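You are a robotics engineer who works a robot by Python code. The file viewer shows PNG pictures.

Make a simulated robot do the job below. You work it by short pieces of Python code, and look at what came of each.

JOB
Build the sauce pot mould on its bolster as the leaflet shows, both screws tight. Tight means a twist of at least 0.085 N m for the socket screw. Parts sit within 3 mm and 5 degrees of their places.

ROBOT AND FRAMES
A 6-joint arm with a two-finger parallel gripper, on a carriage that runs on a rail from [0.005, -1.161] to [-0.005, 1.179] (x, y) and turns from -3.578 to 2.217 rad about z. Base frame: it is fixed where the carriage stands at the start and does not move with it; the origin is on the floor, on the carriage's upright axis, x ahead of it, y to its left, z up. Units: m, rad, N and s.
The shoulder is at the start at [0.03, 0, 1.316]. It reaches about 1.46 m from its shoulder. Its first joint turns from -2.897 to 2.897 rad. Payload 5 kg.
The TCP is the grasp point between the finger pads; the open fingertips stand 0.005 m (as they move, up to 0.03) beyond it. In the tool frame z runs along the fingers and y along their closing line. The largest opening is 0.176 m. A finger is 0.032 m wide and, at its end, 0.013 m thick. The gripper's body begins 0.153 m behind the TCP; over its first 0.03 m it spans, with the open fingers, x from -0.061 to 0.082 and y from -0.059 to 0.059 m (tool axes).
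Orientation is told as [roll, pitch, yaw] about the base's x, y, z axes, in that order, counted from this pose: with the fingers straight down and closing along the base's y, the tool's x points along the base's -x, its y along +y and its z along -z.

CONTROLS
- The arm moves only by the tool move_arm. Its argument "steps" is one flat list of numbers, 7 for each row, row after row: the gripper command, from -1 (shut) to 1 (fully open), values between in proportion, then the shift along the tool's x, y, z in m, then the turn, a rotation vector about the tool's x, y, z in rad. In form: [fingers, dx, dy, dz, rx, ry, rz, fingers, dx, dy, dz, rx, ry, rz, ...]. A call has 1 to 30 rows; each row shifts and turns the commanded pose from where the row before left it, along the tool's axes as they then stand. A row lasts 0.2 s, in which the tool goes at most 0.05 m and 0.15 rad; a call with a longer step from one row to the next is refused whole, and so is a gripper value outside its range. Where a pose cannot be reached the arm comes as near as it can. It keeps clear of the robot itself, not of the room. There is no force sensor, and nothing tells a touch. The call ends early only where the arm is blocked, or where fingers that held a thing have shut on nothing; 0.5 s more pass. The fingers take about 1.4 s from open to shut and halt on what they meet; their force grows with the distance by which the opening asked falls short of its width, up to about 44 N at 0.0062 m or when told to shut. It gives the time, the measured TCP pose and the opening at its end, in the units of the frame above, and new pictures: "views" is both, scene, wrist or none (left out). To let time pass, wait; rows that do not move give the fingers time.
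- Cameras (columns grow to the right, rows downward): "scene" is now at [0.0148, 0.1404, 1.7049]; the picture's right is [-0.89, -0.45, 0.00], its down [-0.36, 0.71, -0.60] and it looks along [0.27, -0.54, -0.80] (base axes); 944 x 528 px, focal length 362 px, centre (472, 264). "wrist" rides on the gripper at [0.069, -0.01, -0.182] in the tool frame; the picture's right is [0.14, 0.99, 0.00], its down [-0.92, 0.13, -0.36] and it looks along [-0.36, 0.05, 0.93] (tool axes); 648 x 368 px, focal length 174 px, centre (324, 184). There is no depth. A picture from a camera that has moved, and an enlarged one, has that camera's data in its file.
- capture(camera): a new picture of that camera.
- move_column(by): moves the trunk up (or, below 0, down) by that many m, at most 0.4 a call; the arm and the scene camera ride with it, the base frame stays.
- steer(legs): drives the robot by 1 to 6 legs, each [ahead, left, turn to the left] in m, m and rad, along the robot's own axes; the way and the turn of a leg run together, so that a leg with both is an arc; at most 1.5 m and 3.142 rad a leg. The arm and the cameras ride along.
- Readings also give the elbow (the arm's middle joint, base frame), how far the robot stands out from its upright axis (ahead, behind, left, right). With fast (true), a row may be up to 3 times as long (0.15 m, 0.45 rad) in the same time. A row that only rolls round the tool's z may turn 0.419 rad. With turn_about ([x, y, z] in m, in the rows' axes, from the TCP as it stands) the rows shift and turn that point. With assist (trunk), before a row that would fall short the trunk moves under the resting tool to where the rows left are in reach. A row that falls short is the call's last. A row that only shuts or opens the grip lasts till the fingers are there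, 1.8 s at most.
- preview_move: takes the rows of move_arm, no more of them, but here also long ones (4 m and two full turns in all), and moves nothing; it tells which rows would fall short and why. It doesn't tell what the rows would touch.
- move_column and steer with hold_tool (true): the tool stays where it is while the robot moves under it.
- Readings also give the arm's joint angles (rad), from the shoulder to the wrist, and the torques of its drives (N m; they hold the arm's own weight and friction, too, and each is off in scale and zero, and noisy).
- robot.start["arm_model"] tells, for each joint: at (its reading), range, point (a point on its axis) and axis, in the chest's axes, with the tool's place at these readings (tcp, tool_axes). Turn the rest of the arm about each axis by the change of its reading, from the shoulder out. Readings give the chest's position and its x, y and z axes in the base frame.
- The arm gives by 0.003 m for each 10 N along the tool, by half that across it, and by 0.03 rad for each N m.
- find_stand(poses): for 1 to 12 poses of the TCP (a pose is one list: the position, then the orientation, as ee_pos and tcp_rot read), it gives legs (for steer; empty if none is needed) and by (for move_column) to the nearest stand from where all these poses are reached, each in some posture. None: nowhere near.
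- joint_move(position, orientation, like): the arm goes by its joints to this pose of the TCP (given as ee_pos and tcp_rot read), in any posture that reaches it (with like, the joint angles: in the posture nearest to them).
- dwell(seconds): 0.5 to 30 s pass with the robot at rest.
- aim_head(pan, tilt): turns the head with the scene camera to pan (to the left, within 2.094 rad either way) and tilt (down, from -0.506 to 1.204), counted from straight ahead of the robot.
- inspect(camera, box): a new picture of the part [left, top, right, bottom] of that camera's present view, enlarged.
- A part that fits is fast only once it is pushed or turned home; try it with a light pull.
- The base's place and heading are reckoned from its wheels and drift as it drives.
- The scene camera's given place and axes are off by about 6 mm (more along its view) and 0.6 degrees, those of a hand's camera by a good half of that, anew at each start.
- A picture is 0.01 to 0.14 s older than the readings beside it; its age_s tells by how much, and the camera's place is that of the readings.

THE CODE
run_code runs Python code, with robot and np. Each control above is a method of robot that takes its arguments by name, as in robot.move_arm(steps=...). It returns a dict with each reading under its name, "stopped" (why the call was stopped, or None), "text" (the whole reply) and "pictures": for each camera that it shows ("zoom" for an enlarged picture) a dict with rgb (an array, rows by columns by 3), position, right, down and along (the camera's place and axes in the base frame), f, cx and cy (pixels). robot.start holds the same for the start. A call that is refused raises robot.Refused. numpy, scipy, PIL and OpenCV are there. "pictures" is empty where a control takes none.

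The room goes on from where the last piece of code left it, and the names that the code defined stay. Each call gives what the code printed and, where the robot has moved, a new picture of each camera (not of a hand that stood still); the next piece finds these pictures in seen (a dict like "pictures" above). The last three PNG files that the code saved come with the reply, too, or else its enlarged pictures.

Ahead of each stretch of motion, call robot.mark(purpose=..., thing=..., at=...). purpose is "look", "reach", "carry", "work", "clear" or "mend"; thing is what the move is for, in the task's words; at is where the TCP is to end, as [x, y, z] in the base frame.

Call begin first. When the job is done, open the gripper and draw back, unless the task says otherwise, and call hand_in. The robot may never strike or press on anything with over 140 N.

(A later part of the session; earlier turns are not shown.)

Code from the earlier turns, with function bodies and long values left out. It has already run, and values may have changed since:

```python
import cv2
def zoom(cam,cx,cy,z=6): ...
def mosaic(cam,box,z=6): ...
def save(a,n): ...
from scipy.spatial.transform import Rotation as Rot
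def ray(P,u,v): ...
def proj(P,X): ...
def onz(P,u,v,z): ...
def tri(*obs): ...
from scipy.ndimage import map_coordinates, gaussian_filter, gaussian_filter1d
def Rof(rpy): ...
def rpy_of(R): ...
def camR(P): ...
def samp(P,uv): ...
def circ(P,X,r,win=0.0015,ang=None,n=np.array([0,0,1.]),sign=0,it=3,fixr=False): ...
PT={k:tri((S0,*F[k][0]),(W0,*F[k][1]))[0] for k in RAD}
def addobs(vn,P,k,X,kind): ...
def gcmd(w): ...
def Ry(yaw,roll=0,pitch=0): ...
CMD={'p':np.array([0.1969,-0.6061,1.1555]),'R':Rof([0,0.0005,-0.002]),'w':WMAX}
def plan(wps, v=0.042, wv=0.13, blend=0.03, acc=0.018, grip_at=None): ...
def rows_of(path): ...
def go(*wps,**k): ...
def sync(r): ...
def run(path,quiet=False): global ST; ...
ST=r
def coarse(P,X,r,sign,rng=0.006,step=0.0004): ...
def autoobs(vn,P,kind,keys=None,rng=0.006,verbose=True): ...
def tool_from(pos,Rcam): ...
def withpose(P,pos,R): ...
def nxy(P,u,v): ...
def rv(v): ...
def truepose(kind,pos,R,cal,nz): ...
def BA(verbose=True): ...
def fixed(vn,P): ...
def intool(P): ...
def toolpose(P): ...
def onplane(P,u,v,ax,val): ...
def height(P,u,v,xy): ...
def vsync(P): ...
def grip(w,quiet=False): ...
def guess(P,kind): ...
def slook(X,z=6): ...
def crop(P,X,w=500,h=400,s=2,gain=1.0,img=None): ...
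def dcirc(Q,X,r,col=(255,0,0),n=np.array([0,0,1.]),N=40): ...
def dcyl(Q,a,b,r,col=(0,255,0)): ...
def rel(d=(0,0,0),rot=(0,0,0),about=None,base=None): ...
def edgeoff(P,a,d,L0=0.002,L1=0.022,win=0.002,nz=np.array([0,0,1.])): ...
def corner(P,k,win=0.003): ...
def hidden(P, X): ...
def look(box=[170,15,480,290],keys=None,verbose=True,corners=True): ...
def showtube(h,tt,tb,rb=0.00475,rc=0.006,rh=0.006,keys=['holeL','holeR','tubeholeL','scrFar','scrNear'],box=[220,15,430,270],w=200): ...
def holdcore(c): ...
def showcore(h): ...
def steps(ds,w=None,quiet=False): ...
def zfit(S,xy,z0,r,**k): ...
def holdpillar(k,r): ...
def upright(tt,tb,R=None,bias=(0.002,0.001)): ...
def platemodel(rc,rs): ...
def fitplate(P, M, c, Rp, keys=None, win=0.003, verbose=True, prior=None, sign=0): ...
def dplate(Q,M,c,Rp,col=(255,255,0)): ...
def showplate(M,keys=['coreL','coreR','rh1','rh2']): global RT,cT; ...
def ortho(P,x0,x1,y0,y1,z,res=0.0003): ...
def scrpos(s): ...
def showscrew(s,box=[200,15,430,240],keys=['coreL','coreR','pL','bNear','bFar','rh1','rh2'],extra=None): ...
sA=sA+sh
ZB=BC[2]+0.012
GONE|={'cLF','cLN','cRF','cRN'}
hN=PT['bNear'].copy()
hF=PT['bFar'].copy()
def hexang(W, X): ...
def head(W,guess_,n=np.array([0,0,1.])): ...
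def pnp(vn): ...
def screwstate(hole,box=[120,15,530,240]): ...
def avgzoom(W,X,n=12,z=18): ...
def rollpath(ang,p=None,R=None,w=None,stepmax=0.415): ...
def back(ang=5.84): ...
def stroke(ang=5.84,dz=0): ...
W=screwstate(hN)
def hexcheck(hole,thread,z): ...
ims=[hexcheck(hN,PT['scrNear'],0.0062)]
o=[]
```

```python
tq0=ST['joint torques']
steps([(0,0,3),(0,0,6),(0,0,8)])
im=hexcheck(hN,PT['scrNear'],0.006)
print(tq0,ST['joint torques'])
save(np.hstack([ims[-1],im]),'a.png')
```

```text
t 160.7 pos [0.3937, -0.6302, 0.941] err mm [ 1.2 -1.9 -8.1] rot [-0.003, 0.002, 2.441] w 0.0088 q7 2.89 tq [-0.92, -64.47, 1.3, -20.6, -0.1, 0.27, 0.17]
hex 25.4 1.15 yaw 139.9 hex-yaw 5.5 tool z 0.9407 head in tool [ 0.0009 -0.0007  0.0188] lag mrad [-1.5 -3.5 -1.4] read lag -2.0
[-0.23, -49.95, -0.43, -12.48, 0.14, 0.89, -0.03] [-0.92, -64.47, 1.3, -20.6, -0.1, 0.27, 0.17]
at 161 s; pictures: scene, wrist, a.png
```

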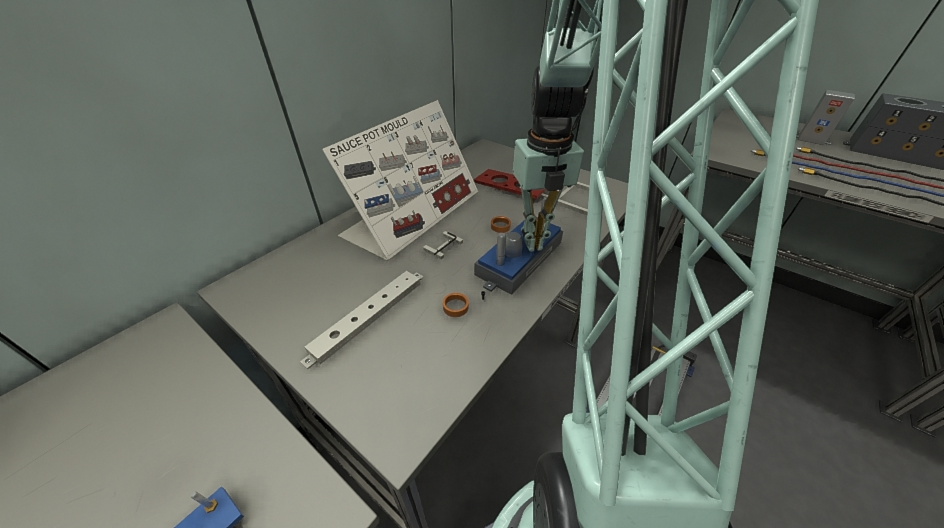

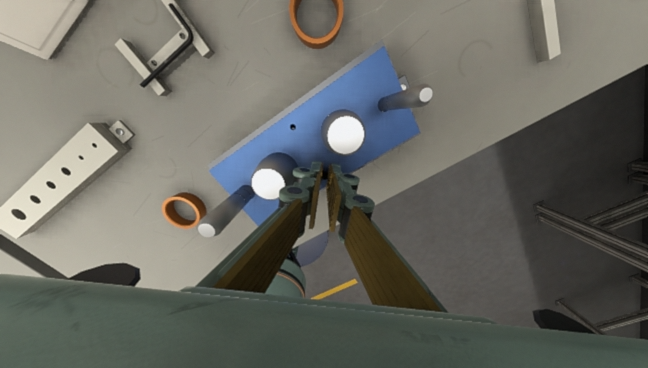

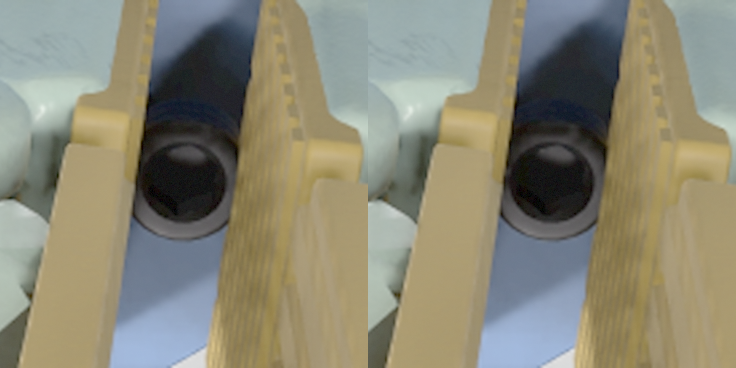

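```python
steps([(0,0,-5),(0,0,-8.3)],quiet=True)
back(2.66)
def topview(W,X,n=8,half=0.007,res=0.00003):
    base=robot.capture(camera='wrist')['pictures']['wrist'];u,v=proj(withpose(base,W['position'],camR(W)),X)
    ps=[zoom('wrist',u,v,18) for i in range(n)];P=withpose(ps[0],W['position'],camR(W))
    a=np.mean([q['rgb'].astype(float) for q in ps],0).mean(-1)
    g=np.arange(-half,half,res);G=np.stack([*np.meshgrid(g,-g),np.zeros((len(g),len(g)))],-1)+X
    uv=proj(P,G);I=map_coordinates(a,[uv[...,1]-0.5,uv[...,0]-0.5],order=1)
    m=np.linalg.norm(G-X,axis=-1)<0.0045;lo,hi=np.percentile(I[m],[1,97])
    I=(np.clip((I-lo)/(hi-lo),0,1)**0.55*255).astype(np.uint8);I=np.dstack([I]*3).copy()
    c=len(g)/2
    for t in range(0,360,10):
        r0,r1=(0.0055 if t%30==0 else 0.006)/res,0.0066/res;cs,sn=np.cos(np.radians(t)),np.sin(np.radians(t))
        cv2.line(I,(int(c+r0*cs),int(c-r0*sn)),(int(c+r1*cs),int(c-r1*sn)),(255,0,0),1)
    return I
def hexview(thread,z=0.006):
    W=look(box=[120,15,530,240],keys=['coreL','coreR','pL','pR','bFar','rh1'],verbose=False);p,R=toolpose(W);X=np.r_[thread[:2],ZB+z]
    print('yaw',round(np.degrees(rpy_of(R)[2]),1),'tool z',round(p[2],4),'head in tool',R.T@(X-p),'read lag',round((ST['tcp_rot'][2]-rpy_of(CMD['R'])[2])*1000,1))
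    return topview(W,X)
def headz(thread,z):
    S=slook(thread);print('scene head',zfit(S,thread,ZB+z,0.0049,sign=1,ang=(-130,0),fixr=True),round(ZB,4));Q=crop(S,np.r_[thread[:2],ZB],117,117,4);return (255*(Q['rgb'][:467,:467]/255.)**0.6).astype(np.uint8)
v=[hexview(PT['scrNear'])];s_=headz(PT['scrNear'],0.006)
stroke(0.52);v.append(hexview(PT['scrNear']))
save(np.hstack(v+[s_]),'a.png')
```

```text
t 164.1 pos [0.3937, -0.6285, 0.9406] err mm [ 1.2 -0.2 -0.2] rot [0.002, -0.001, -1.181] w 0.0145 q7 0.229 tq [-0.76, -48.47, 0.32, -14.45, -0.1, 0.1, 0.11]
yaw -67.2 tool z 0.9392 head in tool [ 0.0018 -0.0014  0.0173] read lag -0.9
scene head (np.float64(0.9218), array([-0.01, -0.  ]), 0.0049, 0.08) 0.9159
t 165.7 pos [0.3939, -0.6283, 0.9404] err mm [ 1.4 -0.  -0.4] rot [0.001, -0.004, -1.703] w 0.0097 q7 0.761 tq [-0.47, -48.85, 1.27, -13.76, 0.14, 0.06, 0.18]
yaw -97.4 tool z 0.9397 head in tool [ 0.0011 -0.0009  0.0179] read lag -2.9
at 166 s; pictures: scene, wrist, a.png
```

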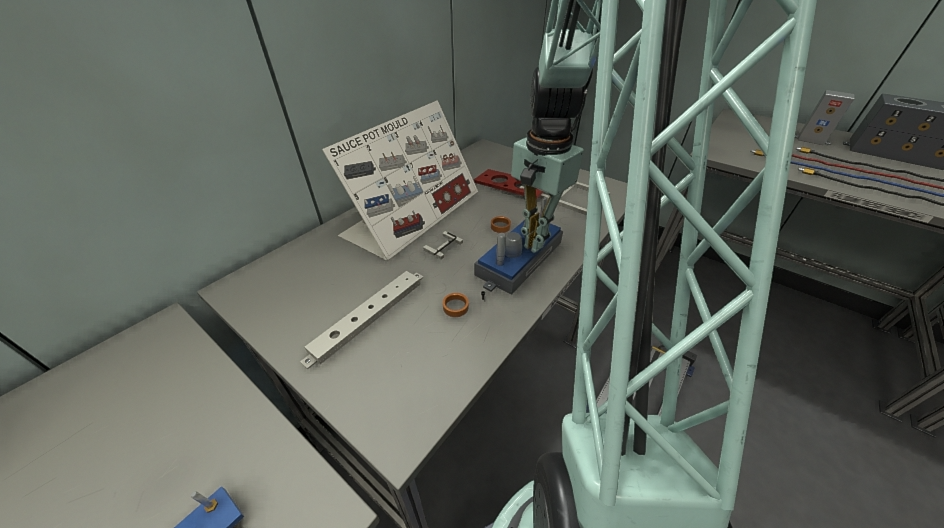

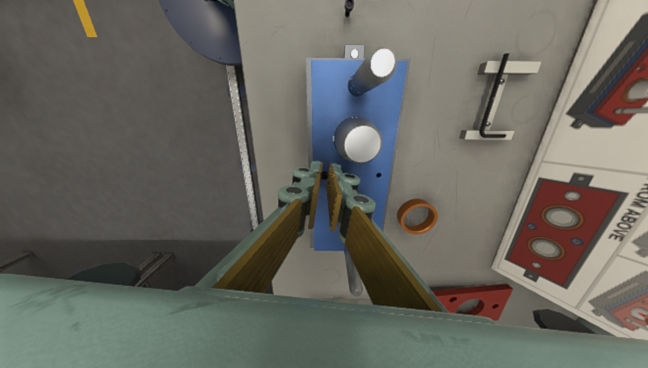

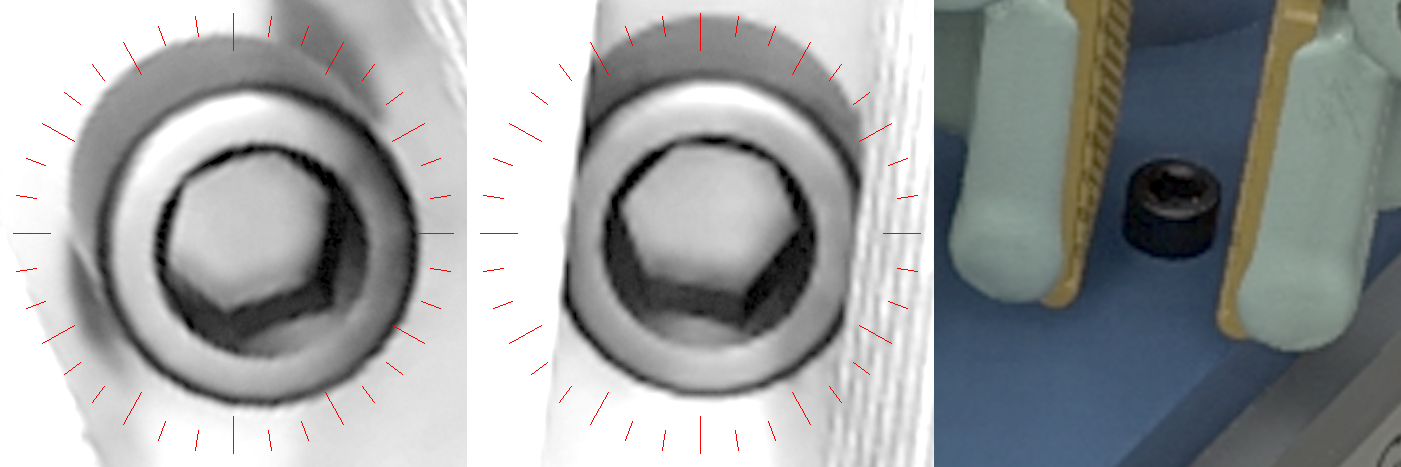

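```python
v=[]
for i in range(2):
    run(rollpath(0.52));v.append(hexview(PT['scrNear']))
save(np.hstack(v),'a.png')
```

```text
t 166.5 pos [0.3938, -0.6286, 0.9403] err mm [ 1.3 -0.3 -0.5] rot [-0.003, 0.01, -2.221] w 0.0097 q7 1.255 tq [0.03, -51.38, 0.5, -14.34, -0.07, 0.11, -0.31]
yaw -126.4 tool z 0.9396 head in tool [ 0.001  -0.0009  0.0177] read lag -0.9
t 168.0 pos [0.3939, -0.6284, 0.9403] err mm [ 1.4 -0.1 -0.5] rot [0.001, 0.003, -2.743] w 0.0097 q7 1.792 tq [-1.13, -54.09, 0.89, -14.63, 0.32, -0.33, 0.22]
yaw -157.2 tool z 0.9397 head in tool [ 0.0008 -0.0009  0.0178] read lag -2.9
at 168 s; pictures: scene, wrist, a.png
```

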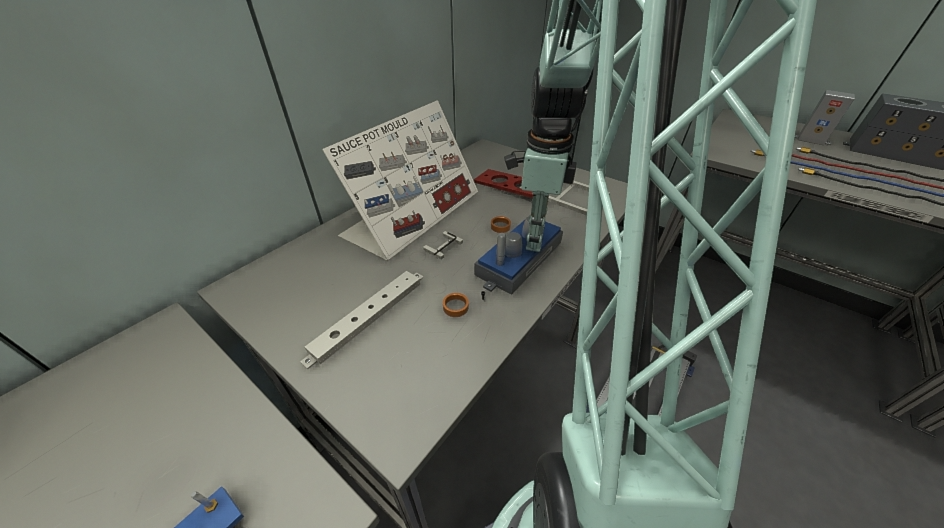

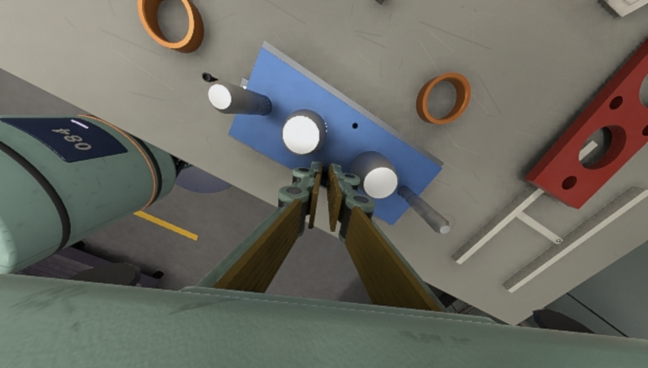

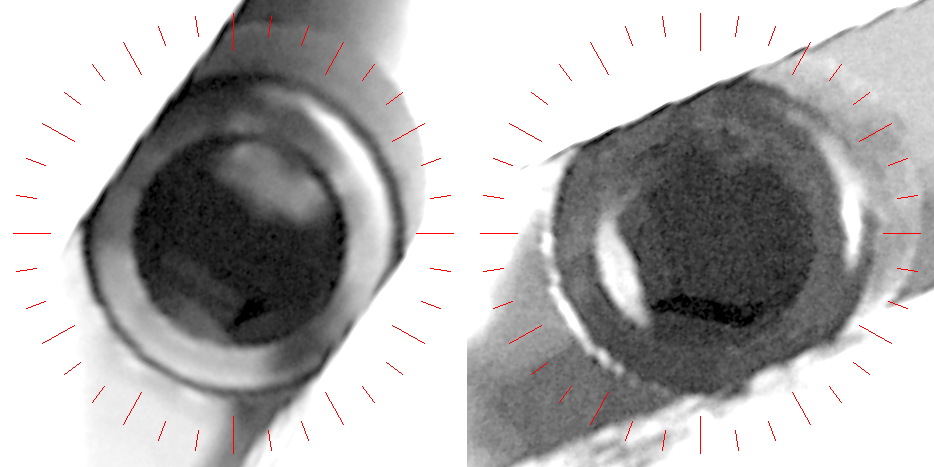

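```python
v=[]
for i in range(2):
    run(rollpath(0.54));v.append(hexview(PT['scrNear']))
save(np.hstack(v),'a.png')
```

```text
t 168.9 pos [0.394, -0.6284, 0.9402] err mm [ 1.5 -0.1 -0.6] rot [0.001, -0.001, 3.003] w 0.0097 q7 2.334 tq [-1.72, -53.72, 0.07, -16.48, -0.25, 0.15, 0.01]
yaw 172.7 tool z 0.9396 head in tool [ 0.0008 -0.0008  0.0177] read lag -0.0
t 169.9 pos [0.3939, -0.6283, 0.9404] err mm [ 1.4 -0.  -0.4] rot [0.0, 0.002, 2.464] w 0.0097 q7 2.873 tq [-0.57, -51.47, 0.96, -16.49, 0.07, -0.06, 0.25]
yaw 141.2 tool z 0.9397 head in tool [ 0.0008 -0.0006  0.0178] read lag 1.0
at 170 s; pictures: scene, wrist, a.png
```

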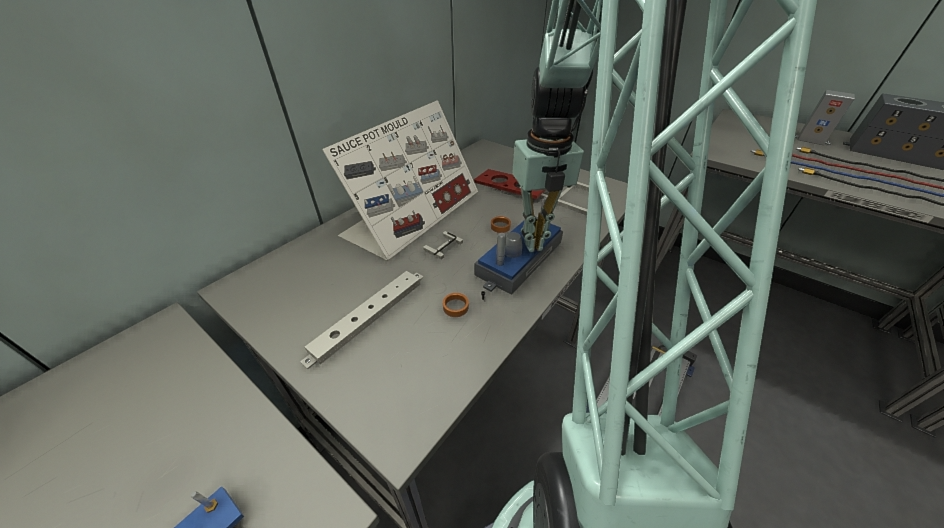

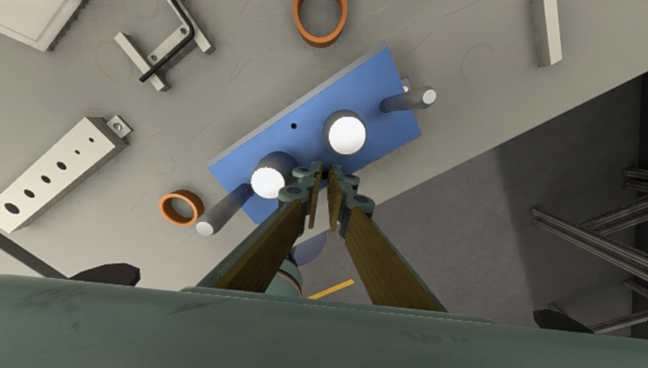

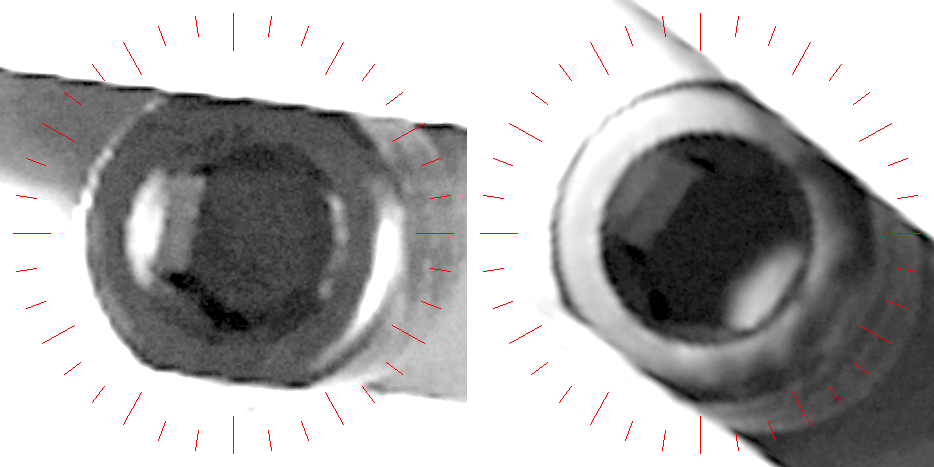

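```python
back(2.64)
v=[hexview(PT['scrNear'])];s_=headz(PT['scrNear'],0.0058)
stroke(0.52);v.append(hexview(PT['scrNear']))
save(np.hstack(v+[s_]),'a.png')
```

```text
t 173.1 pos [0.3944, -0.628, 0.9404] err mm [ 1.9  0.3 -0.4] rot [0.004, 0.004, -1.186] w 0.0145 q7 0.23 tq [-0.08, -50.61, 0.84, -14.26, -0.01, 0.03, 0.25]
yaw -67.7 tool z 0.9392 head in tool [ 0.0014 -0.0017  0.0173] read lag -5.9
scene head (np.float64(0.9215), array([0.09, 0.04]), 0.0049, 0.1) 0.9159
t 174.7 pos [0.3941, -0.6279, 0.9409] err mm [1.6 0.4 0.1] rot [0.001, 0.001, -1.695] w 0.0098 q7 0.744 tq [0.2, -49.45, 0.85, -14.83, 0.21, -0.26, 0.21]
yaw -96.6 tool z 0.9404 head in tool [ 0.0004 -0.0009  0.0185] read lag 5.1
at 175 s; pictures: scene, wrist, a.png
```

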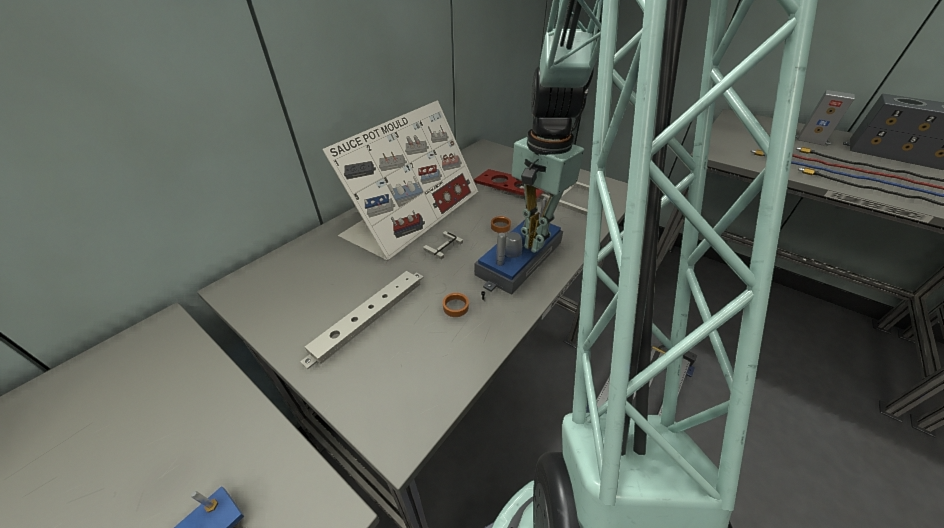

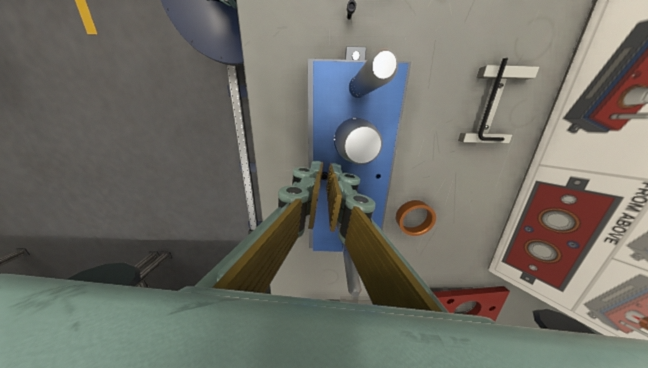

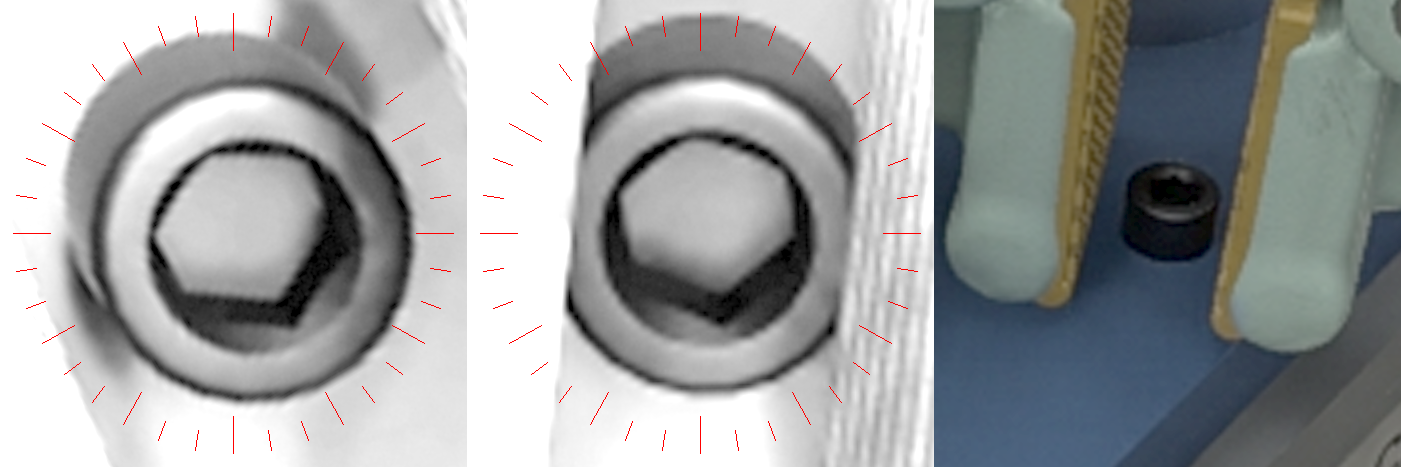

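```python
run(rollpath(0.4));v.append(hexview(PT['scrNear']))
save(np.hstack(v[1:]),'a.png')
```

```text
t 175.3 pos [0.3927, -0.6306, 0.9408] err mm [ 0.2 -2.3 -0. ] rot [0.004, -0.002, -2.101] w 0.0098 q7 1.154 tq [-0.26, -49.85, 1.26, -16.12, 0.05, 0.31, -0.1]
yaw -120.0 tool z 0.9405 head in tool [ 0.0011 -0.0009  0.0186] read lag -0.9
at 175 s; pictures: scene, wrist, a.png
```

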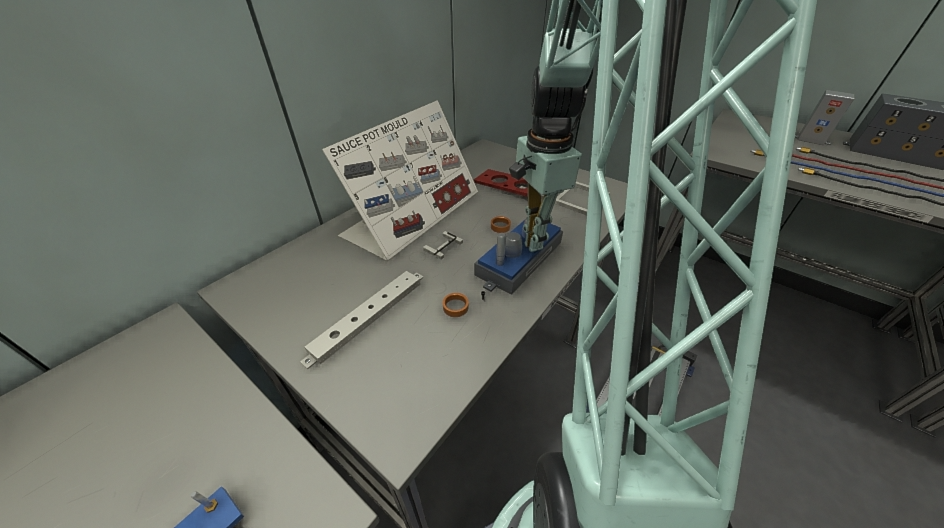

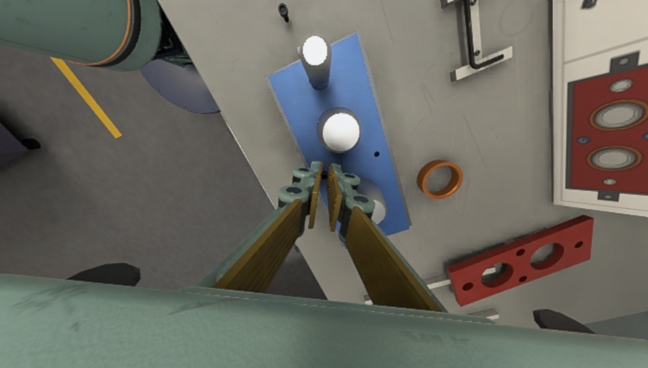

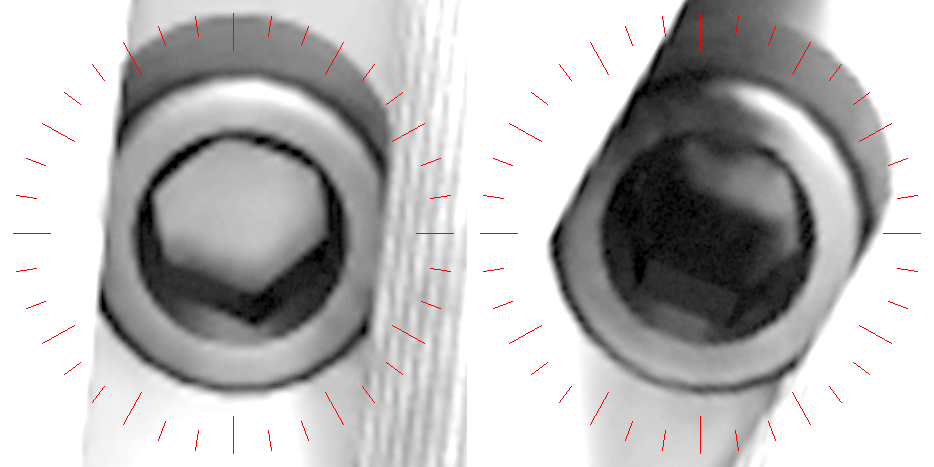

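```python
robot.mark(purpose='clear',thing='first socket screw',at=[hN[0],hN[1],1.04])
grip(0.0145,quiet=True)
v=hexview(PT['scrNear'])
c=CMD['p'].copy();ya=np.radians(10)
robot.mark(purpose='reach',thing='second socket screw',at=[sA[0],sA[1],0.903])
go(([c[0],c[1],0.97],None,None),([c[0],c[1]+0.01,1.05],Ry(np.radians(-100)),0.022),([sA[0],sA[1]-0.01,1.05],Ry(np.radians(-15)),0.024),([sA[0],sA[1],0.95],Ry(ya),None),([sA[0],sA[1],0.913],None,0.022))
W=showscrew(sA,box=[110,60,480,290],keys=['coreL','coreR','pL','bFar','rh1','rh2'])
save(np.hstack([v,headz(PT['scrNear'],0.0056)]),'b.png')
```

```text
yaw -120.4 tool z 0.9405 head in tool [ 0.0004 -0.0017  0.0186] read lag -0.9
t 180.9 pos [0.416, -0.4513, 0.913] err mm [-0.3  0.4 -0. ] rot [0.002, 0.002, 0.174] w 0.021 q7 -0.883 tq [-0.24, -42.29, 0.41, -11.05, 0.07, 0.04, 0.32]
W71 {'coreL': 0.0, 'pL': 0.6, 'bLN': 0.1} 
 nz [ 1.3 -0.1  0.4  0.8  0.1 -1.2] tool [ 0.4175 -0.4513  0.9124] [0.0034 0.0008 0.1733] vs cmd mm [ 1.1  0.4 -0.6] mrad [ 3.2  1.4 -1.3]
target in tool [ 0.0012 -0.0003  0.0263]
scene head (np.float64(0.9214), array([0.06, 0.03]), 0.0049, 0.08) 0.9159
at 181 s; pictures: scene, wrist, a.png, b.png
```

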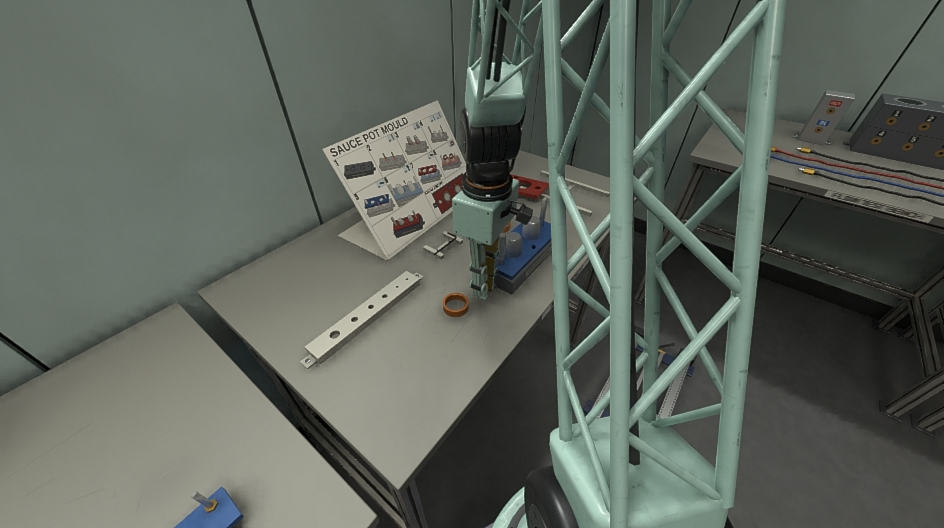

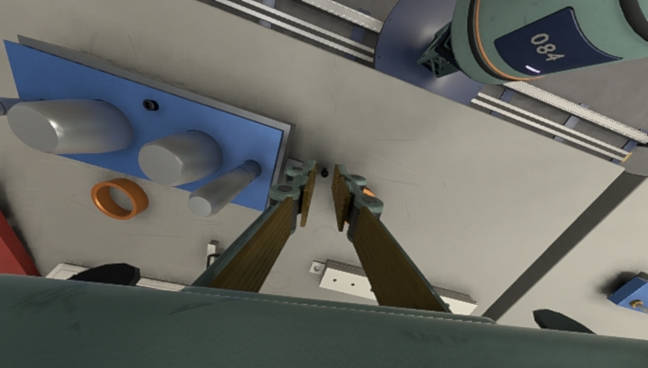

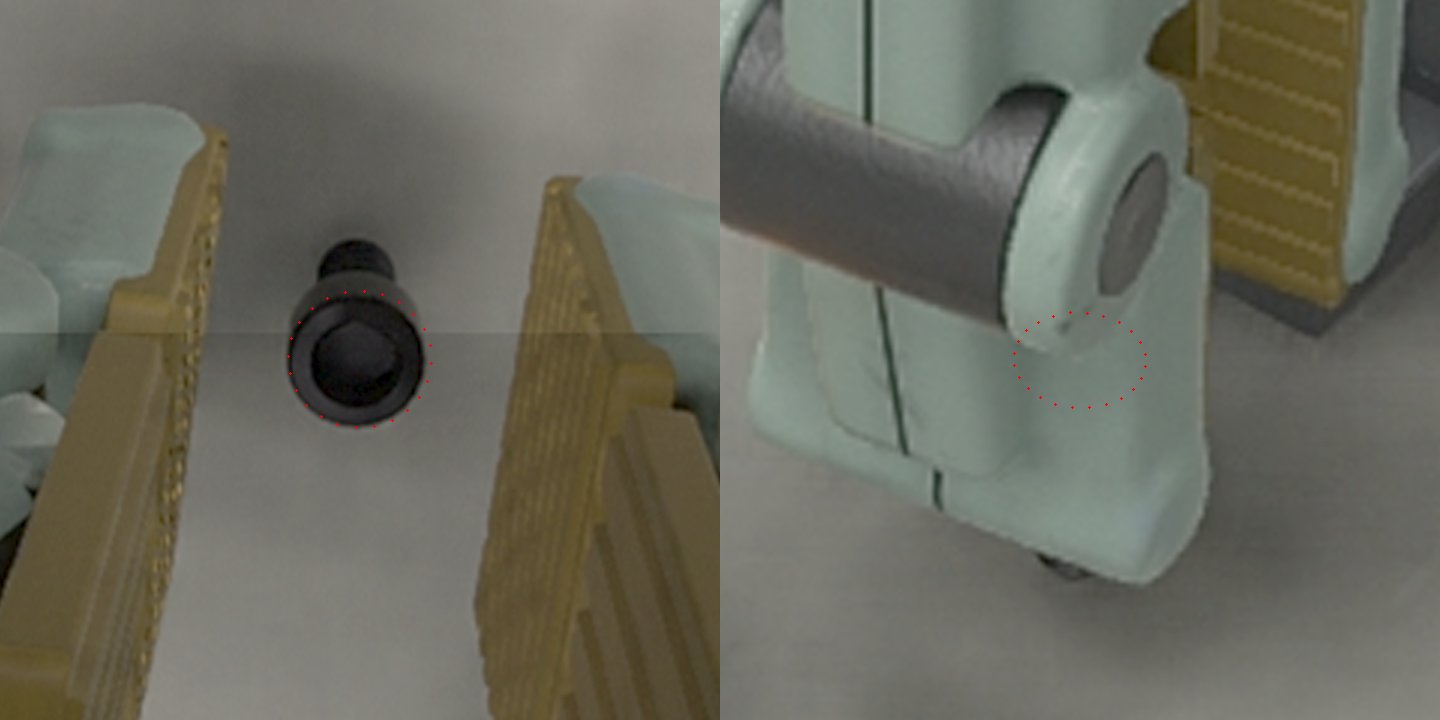

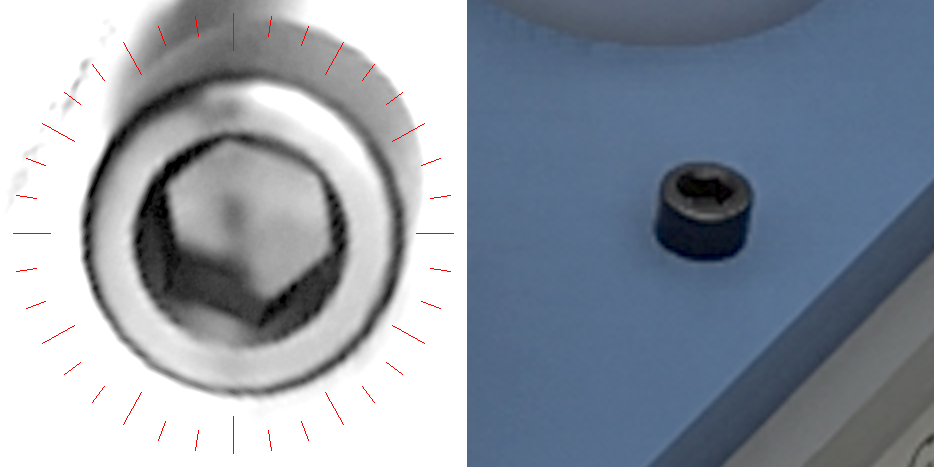

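```python
p,R=toolpose(W);d=sA-(p+R@[0.0007,-0.0003,0.0169]);print(d)
a=rel(d)
run([(a[0]+[0,0,0.004],a[1],0.021),(a[0],a[1],0.017)])
W=showscrew(sA,box=[110,60,430,290],keys=['coreL','coreR','pL','bFar','rh1','rh2'])
p,R=toolpose(W);X=head(W,sA);e=R.T@(X-p);print(e)
if abs(e[1]+0.0006)<0.0012 and abs(e[0]-0.0007)<0.0015 and abs(e[2]-0.0169)<0.0015:
    a=rel(R@(e-[0.0007,-0.0006,0.0169]))
    run([(a[0],a[1],0.017),(a[0],a[1],0.0)])
    W=showscrew(sA,box=[110,60,430,290],keys=['coreL','coreR','pL','bFar','rh1','rh2'])
    p,R=toolpose(W);X2=head(W,sA);print('moved',X2-X,R.T@(X2-p))
    st=R.T@(X2-p)-[0,0,0.0005];sb=R.T@(X-[0,0,0.022]-p)-[0,0,0.0005];print(st,sb)
```

```text
[-0.0005 -0.0001 -0.0094]
t 181.8 pos [0.4185, -0.4525, 0.9038] err mm [ 2.6 -0.7  0.2] rot [0.002, 0.002, 0.174] w 0.0173 q7 -0.883 tq [-1.75, -42.55, 0.89, -11.23, -0.11, -0.05, 0.18]
W72 {'coreL': 0.0, 'pL': 0.1, 'bLN': 0.0} 
 nz [-0.2 -0.9  0.   0.2  0.  -0.3] tool [ 0.4181 -0.4519  0.9031] [ 0.0047 -0.0008  0.1729] vs cmd mm [ 2.2 -0.1 -0.5] mrad [ 4.8 -0.  -1.6]
target in tool [0.0017 0.0004 0.017 ]
[0.0014 0.0002 0.017 ]
t 182.5 pos [0.416, -0.4513, 0.9037] err mm [ 1.  -0.2  0.2] rot [0.002, 0.002, 0.174] w 0.0096 q7 -0.885 tq [-1.73, -42.94, 1.27, -10.54, -0.19, -0.05, 0.2]
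W73 {'coreL': 0.0, 'pL': 0.0, 'bLN': 0.1} 
 nz [-1.   0.5 -0.5  0.1  0.  -2.3] tool [ 0.4169 -0.4514  0.903 ] [ 0.0042 -0.0009  0.1726] vs cmd mm [ 1.9 -0.3 -0.4] mrad [ 4.3 -0.1 -1.9]
target in tool [ 0.0007 -0.0003  0.0169]
moved [ 0.0003 -0.0001  0.    ] [ 0.0001 -0.0006  0.0169]
[ 0.0001 -0.0006  0.0164] [ 0.0004 -0.0005  0.0384]
at 183 s; pictures: scene, wrist, a.png
```

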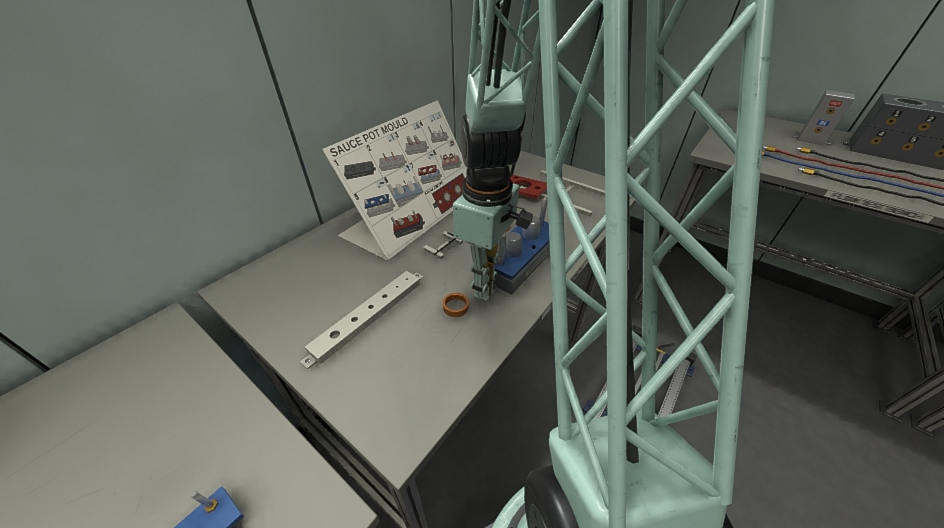

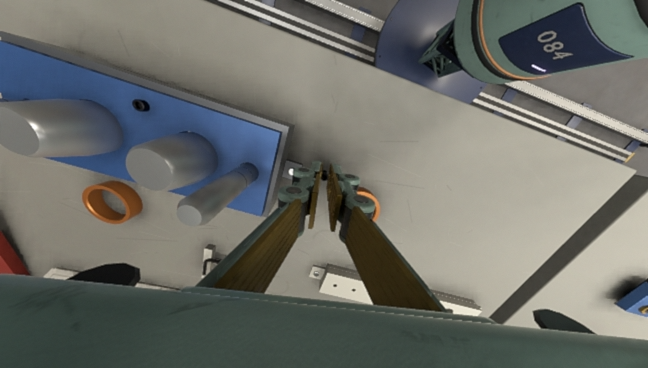

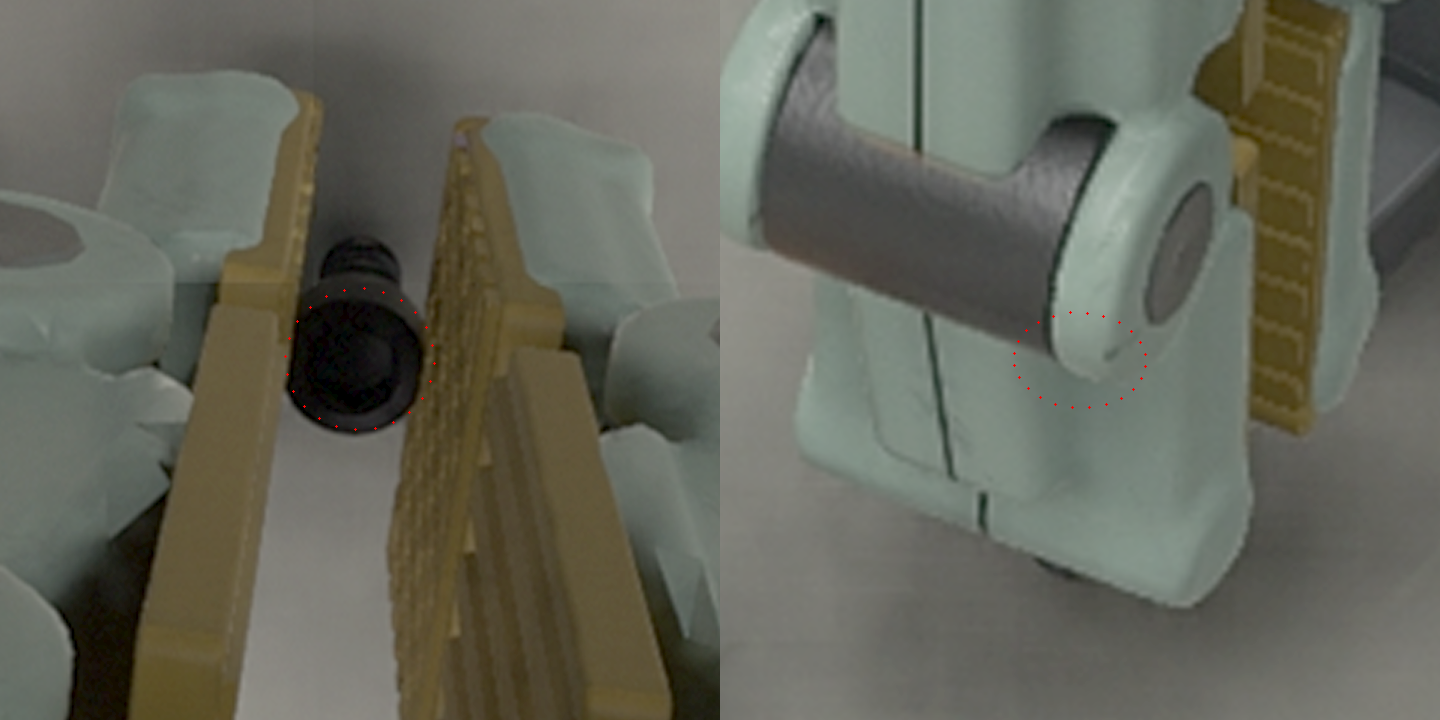

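```python
st=np.array([0.0003,-0.0006,0.0164]);sb=np.array([0.0003,-0.0005,0.0384])
c=CMD['p'].copy();ys=np.radians(116)
end=hF-Ry(ys)@sb+[0.0004,0.0002,0.005]
robot.mark(purpose='carry',thing='second socket screw',at=[hF[0],hF[1],0.942])
go(([c[0],c[1],0.94],None,None),([c[0]+0.005,c[1],1.06],Ry(np.radians(45)),None),([end[0],end[1],1.055],Ry(np.radians(105)),None),([end[0],end[1],0.99],Ry(ys),None),(end,None,None))
GONE.add('bFar')
W=showscrew(hF,box=[120,15,530,290],keys=['coreL','coreR','pL','pR','rh1'],extra=[(st,0.005),(sb,0.003)])
p,R=toolpose(W);print('tip-hole',((p+R@sb-hF)*1000).round(1),'head',((p+R@st-hF)*1000).round(1))
save(avgzoom(W,hF,n=5)['rgb'],'b.png')
```

```text
t 186.6 pos [0.4602, -0.6289, 0.9591] err mm [-0.4 -0.6 -0.2] rot [0.0, 0.0, 2.017] w 0.0096 q7 -2.887 tq [-1.37, -52.1, 1.93, -16.33, 0.03, -0.23, 0.37]
W74 {'coreL': 0.3, 'coreR': 0.6, 'pR': 2.1, 'rh1': 0.3, 'bLN': 0.7, 'bRF': 10.4} 
 nz [ 1.5  0.1 -1.3  0.8 -0.2  1. ] tool [ 0.4588 -0.6284  0.9576] [-0.0014 -0.0023  2.0169] vs cmd mm [-1.8 -0.1 -1.7] mrad [ 2.7 -0.3 -7.7]
target in tool [ 0.001  -0.0017  0.0417]
tip-hole [-1.4  0.2  3.3] head [-1.3  0.1 25.3]
at 187 s; pictures: scene, wrist, a.png, b.png
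```

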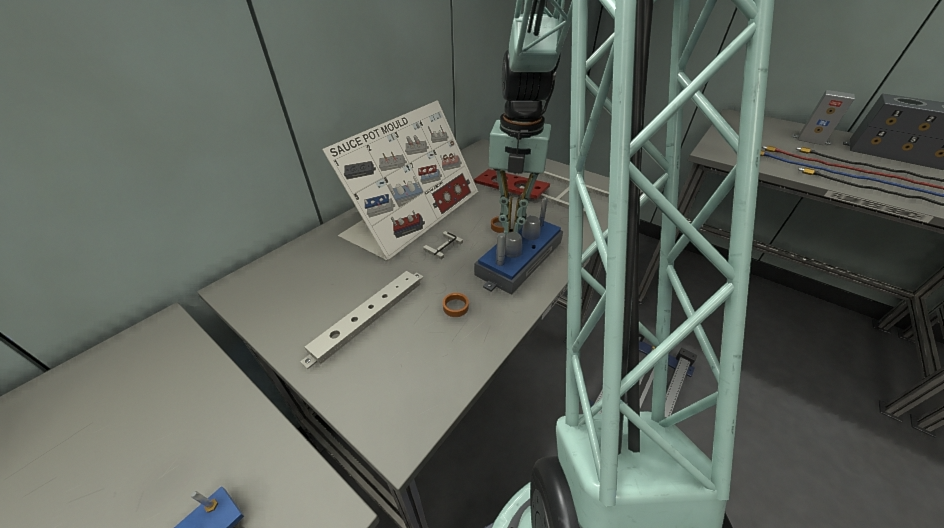

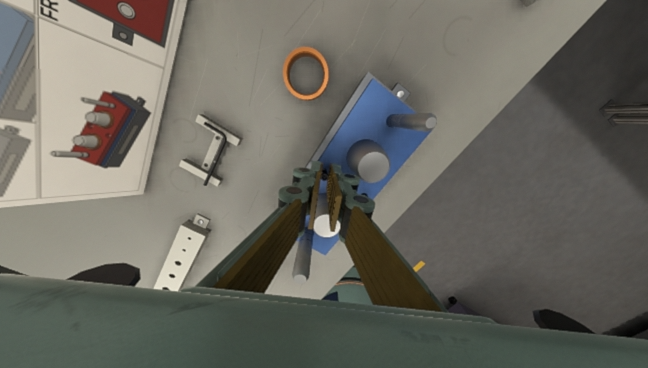

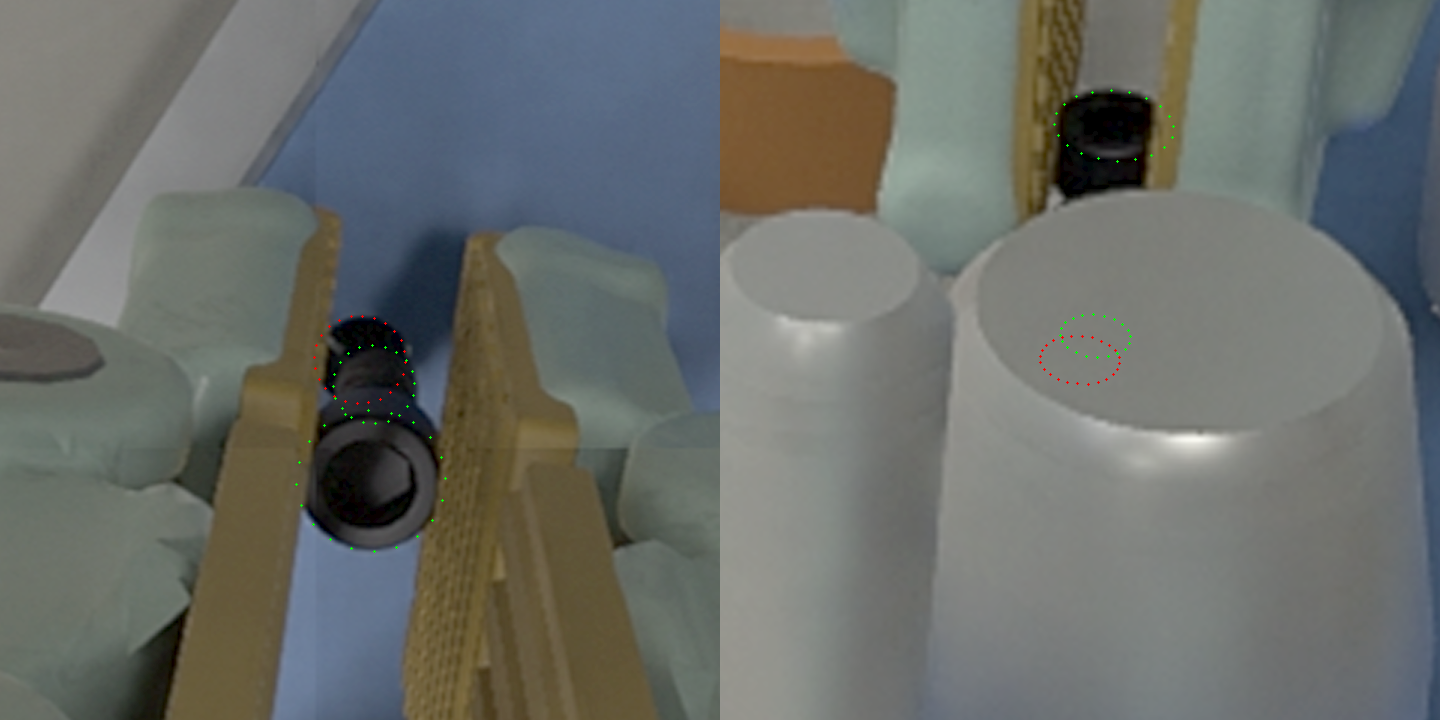

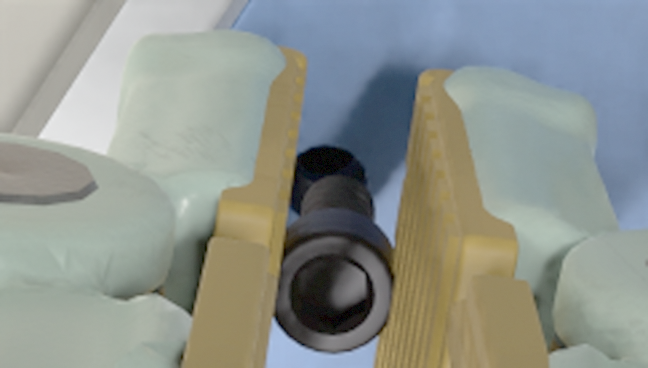

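```python
GONE.add('bRF')
steps([(1.4,-0.3,-1),(1.4,-0.3,-2.8)])
W=showscrew(hF,box=[120,15,530,290],keys=['coreL','coreR','pL','pR','rh1'],extra=[(st,0.005),(sb,0.003)])
p,R=toolpose(W);e=(p+R@sb-hF)*1000;print('tip-hole',e.round(1))
if np.hypot(e[0],e[1])<0.8:
    dx,dy=(0.3-e[0])*0.7,(-0.2-e[1])*0.7;z=e[2]
    steps([(dx,dy,-z-1.5),(dx,dy,-z-5),(dx,dy,-z-9),(dx,dy,-z-12),(dx,dy,-z-14.2)])
    W=showscrew(hF,box=[120,15,530,290],keys=['coreL','coreR','pL','pR','rh1'],extra=[(st,0.005),(sb,0.003)])
    p,R=toolpose(W);print('tip-thread',((p+R@sb-PT['scrFar'])*1000).round(1),'head',((p+R@st-hF)*1000).round(1))
```

```text
t 187.2 pos [0.4626, -0.6309, 0.9568] err mm [ 0.6 -2.3  0.3] rot [0.0, -0.001, 2.017] w 0.0096 q7 -2.883 tq [-0.98, -54.81, 0.62, -16.67, -0.31, 0.08, 0.36]
W75 {'coreR': 0.2, 'pR': 1.7, 'rh1': 0.3, 'bLN': 0.6} 
 nz [-1.6  0.   0.8  0.1 -0.7  0.9] tool [ 0.4611 -0.6293  0.9564] [-0.0011 -0.0016  2.0164] vs cmd mm [-0.9 -0.7 -0.1] mrad [ 1.9 -0.3 -8.2]
target in tool [-0.0008  0.      0.0405]
tip-hole [ 0.9 -0.7  2.1]
at 187 s; pictures: scene, wrist, a.png
```

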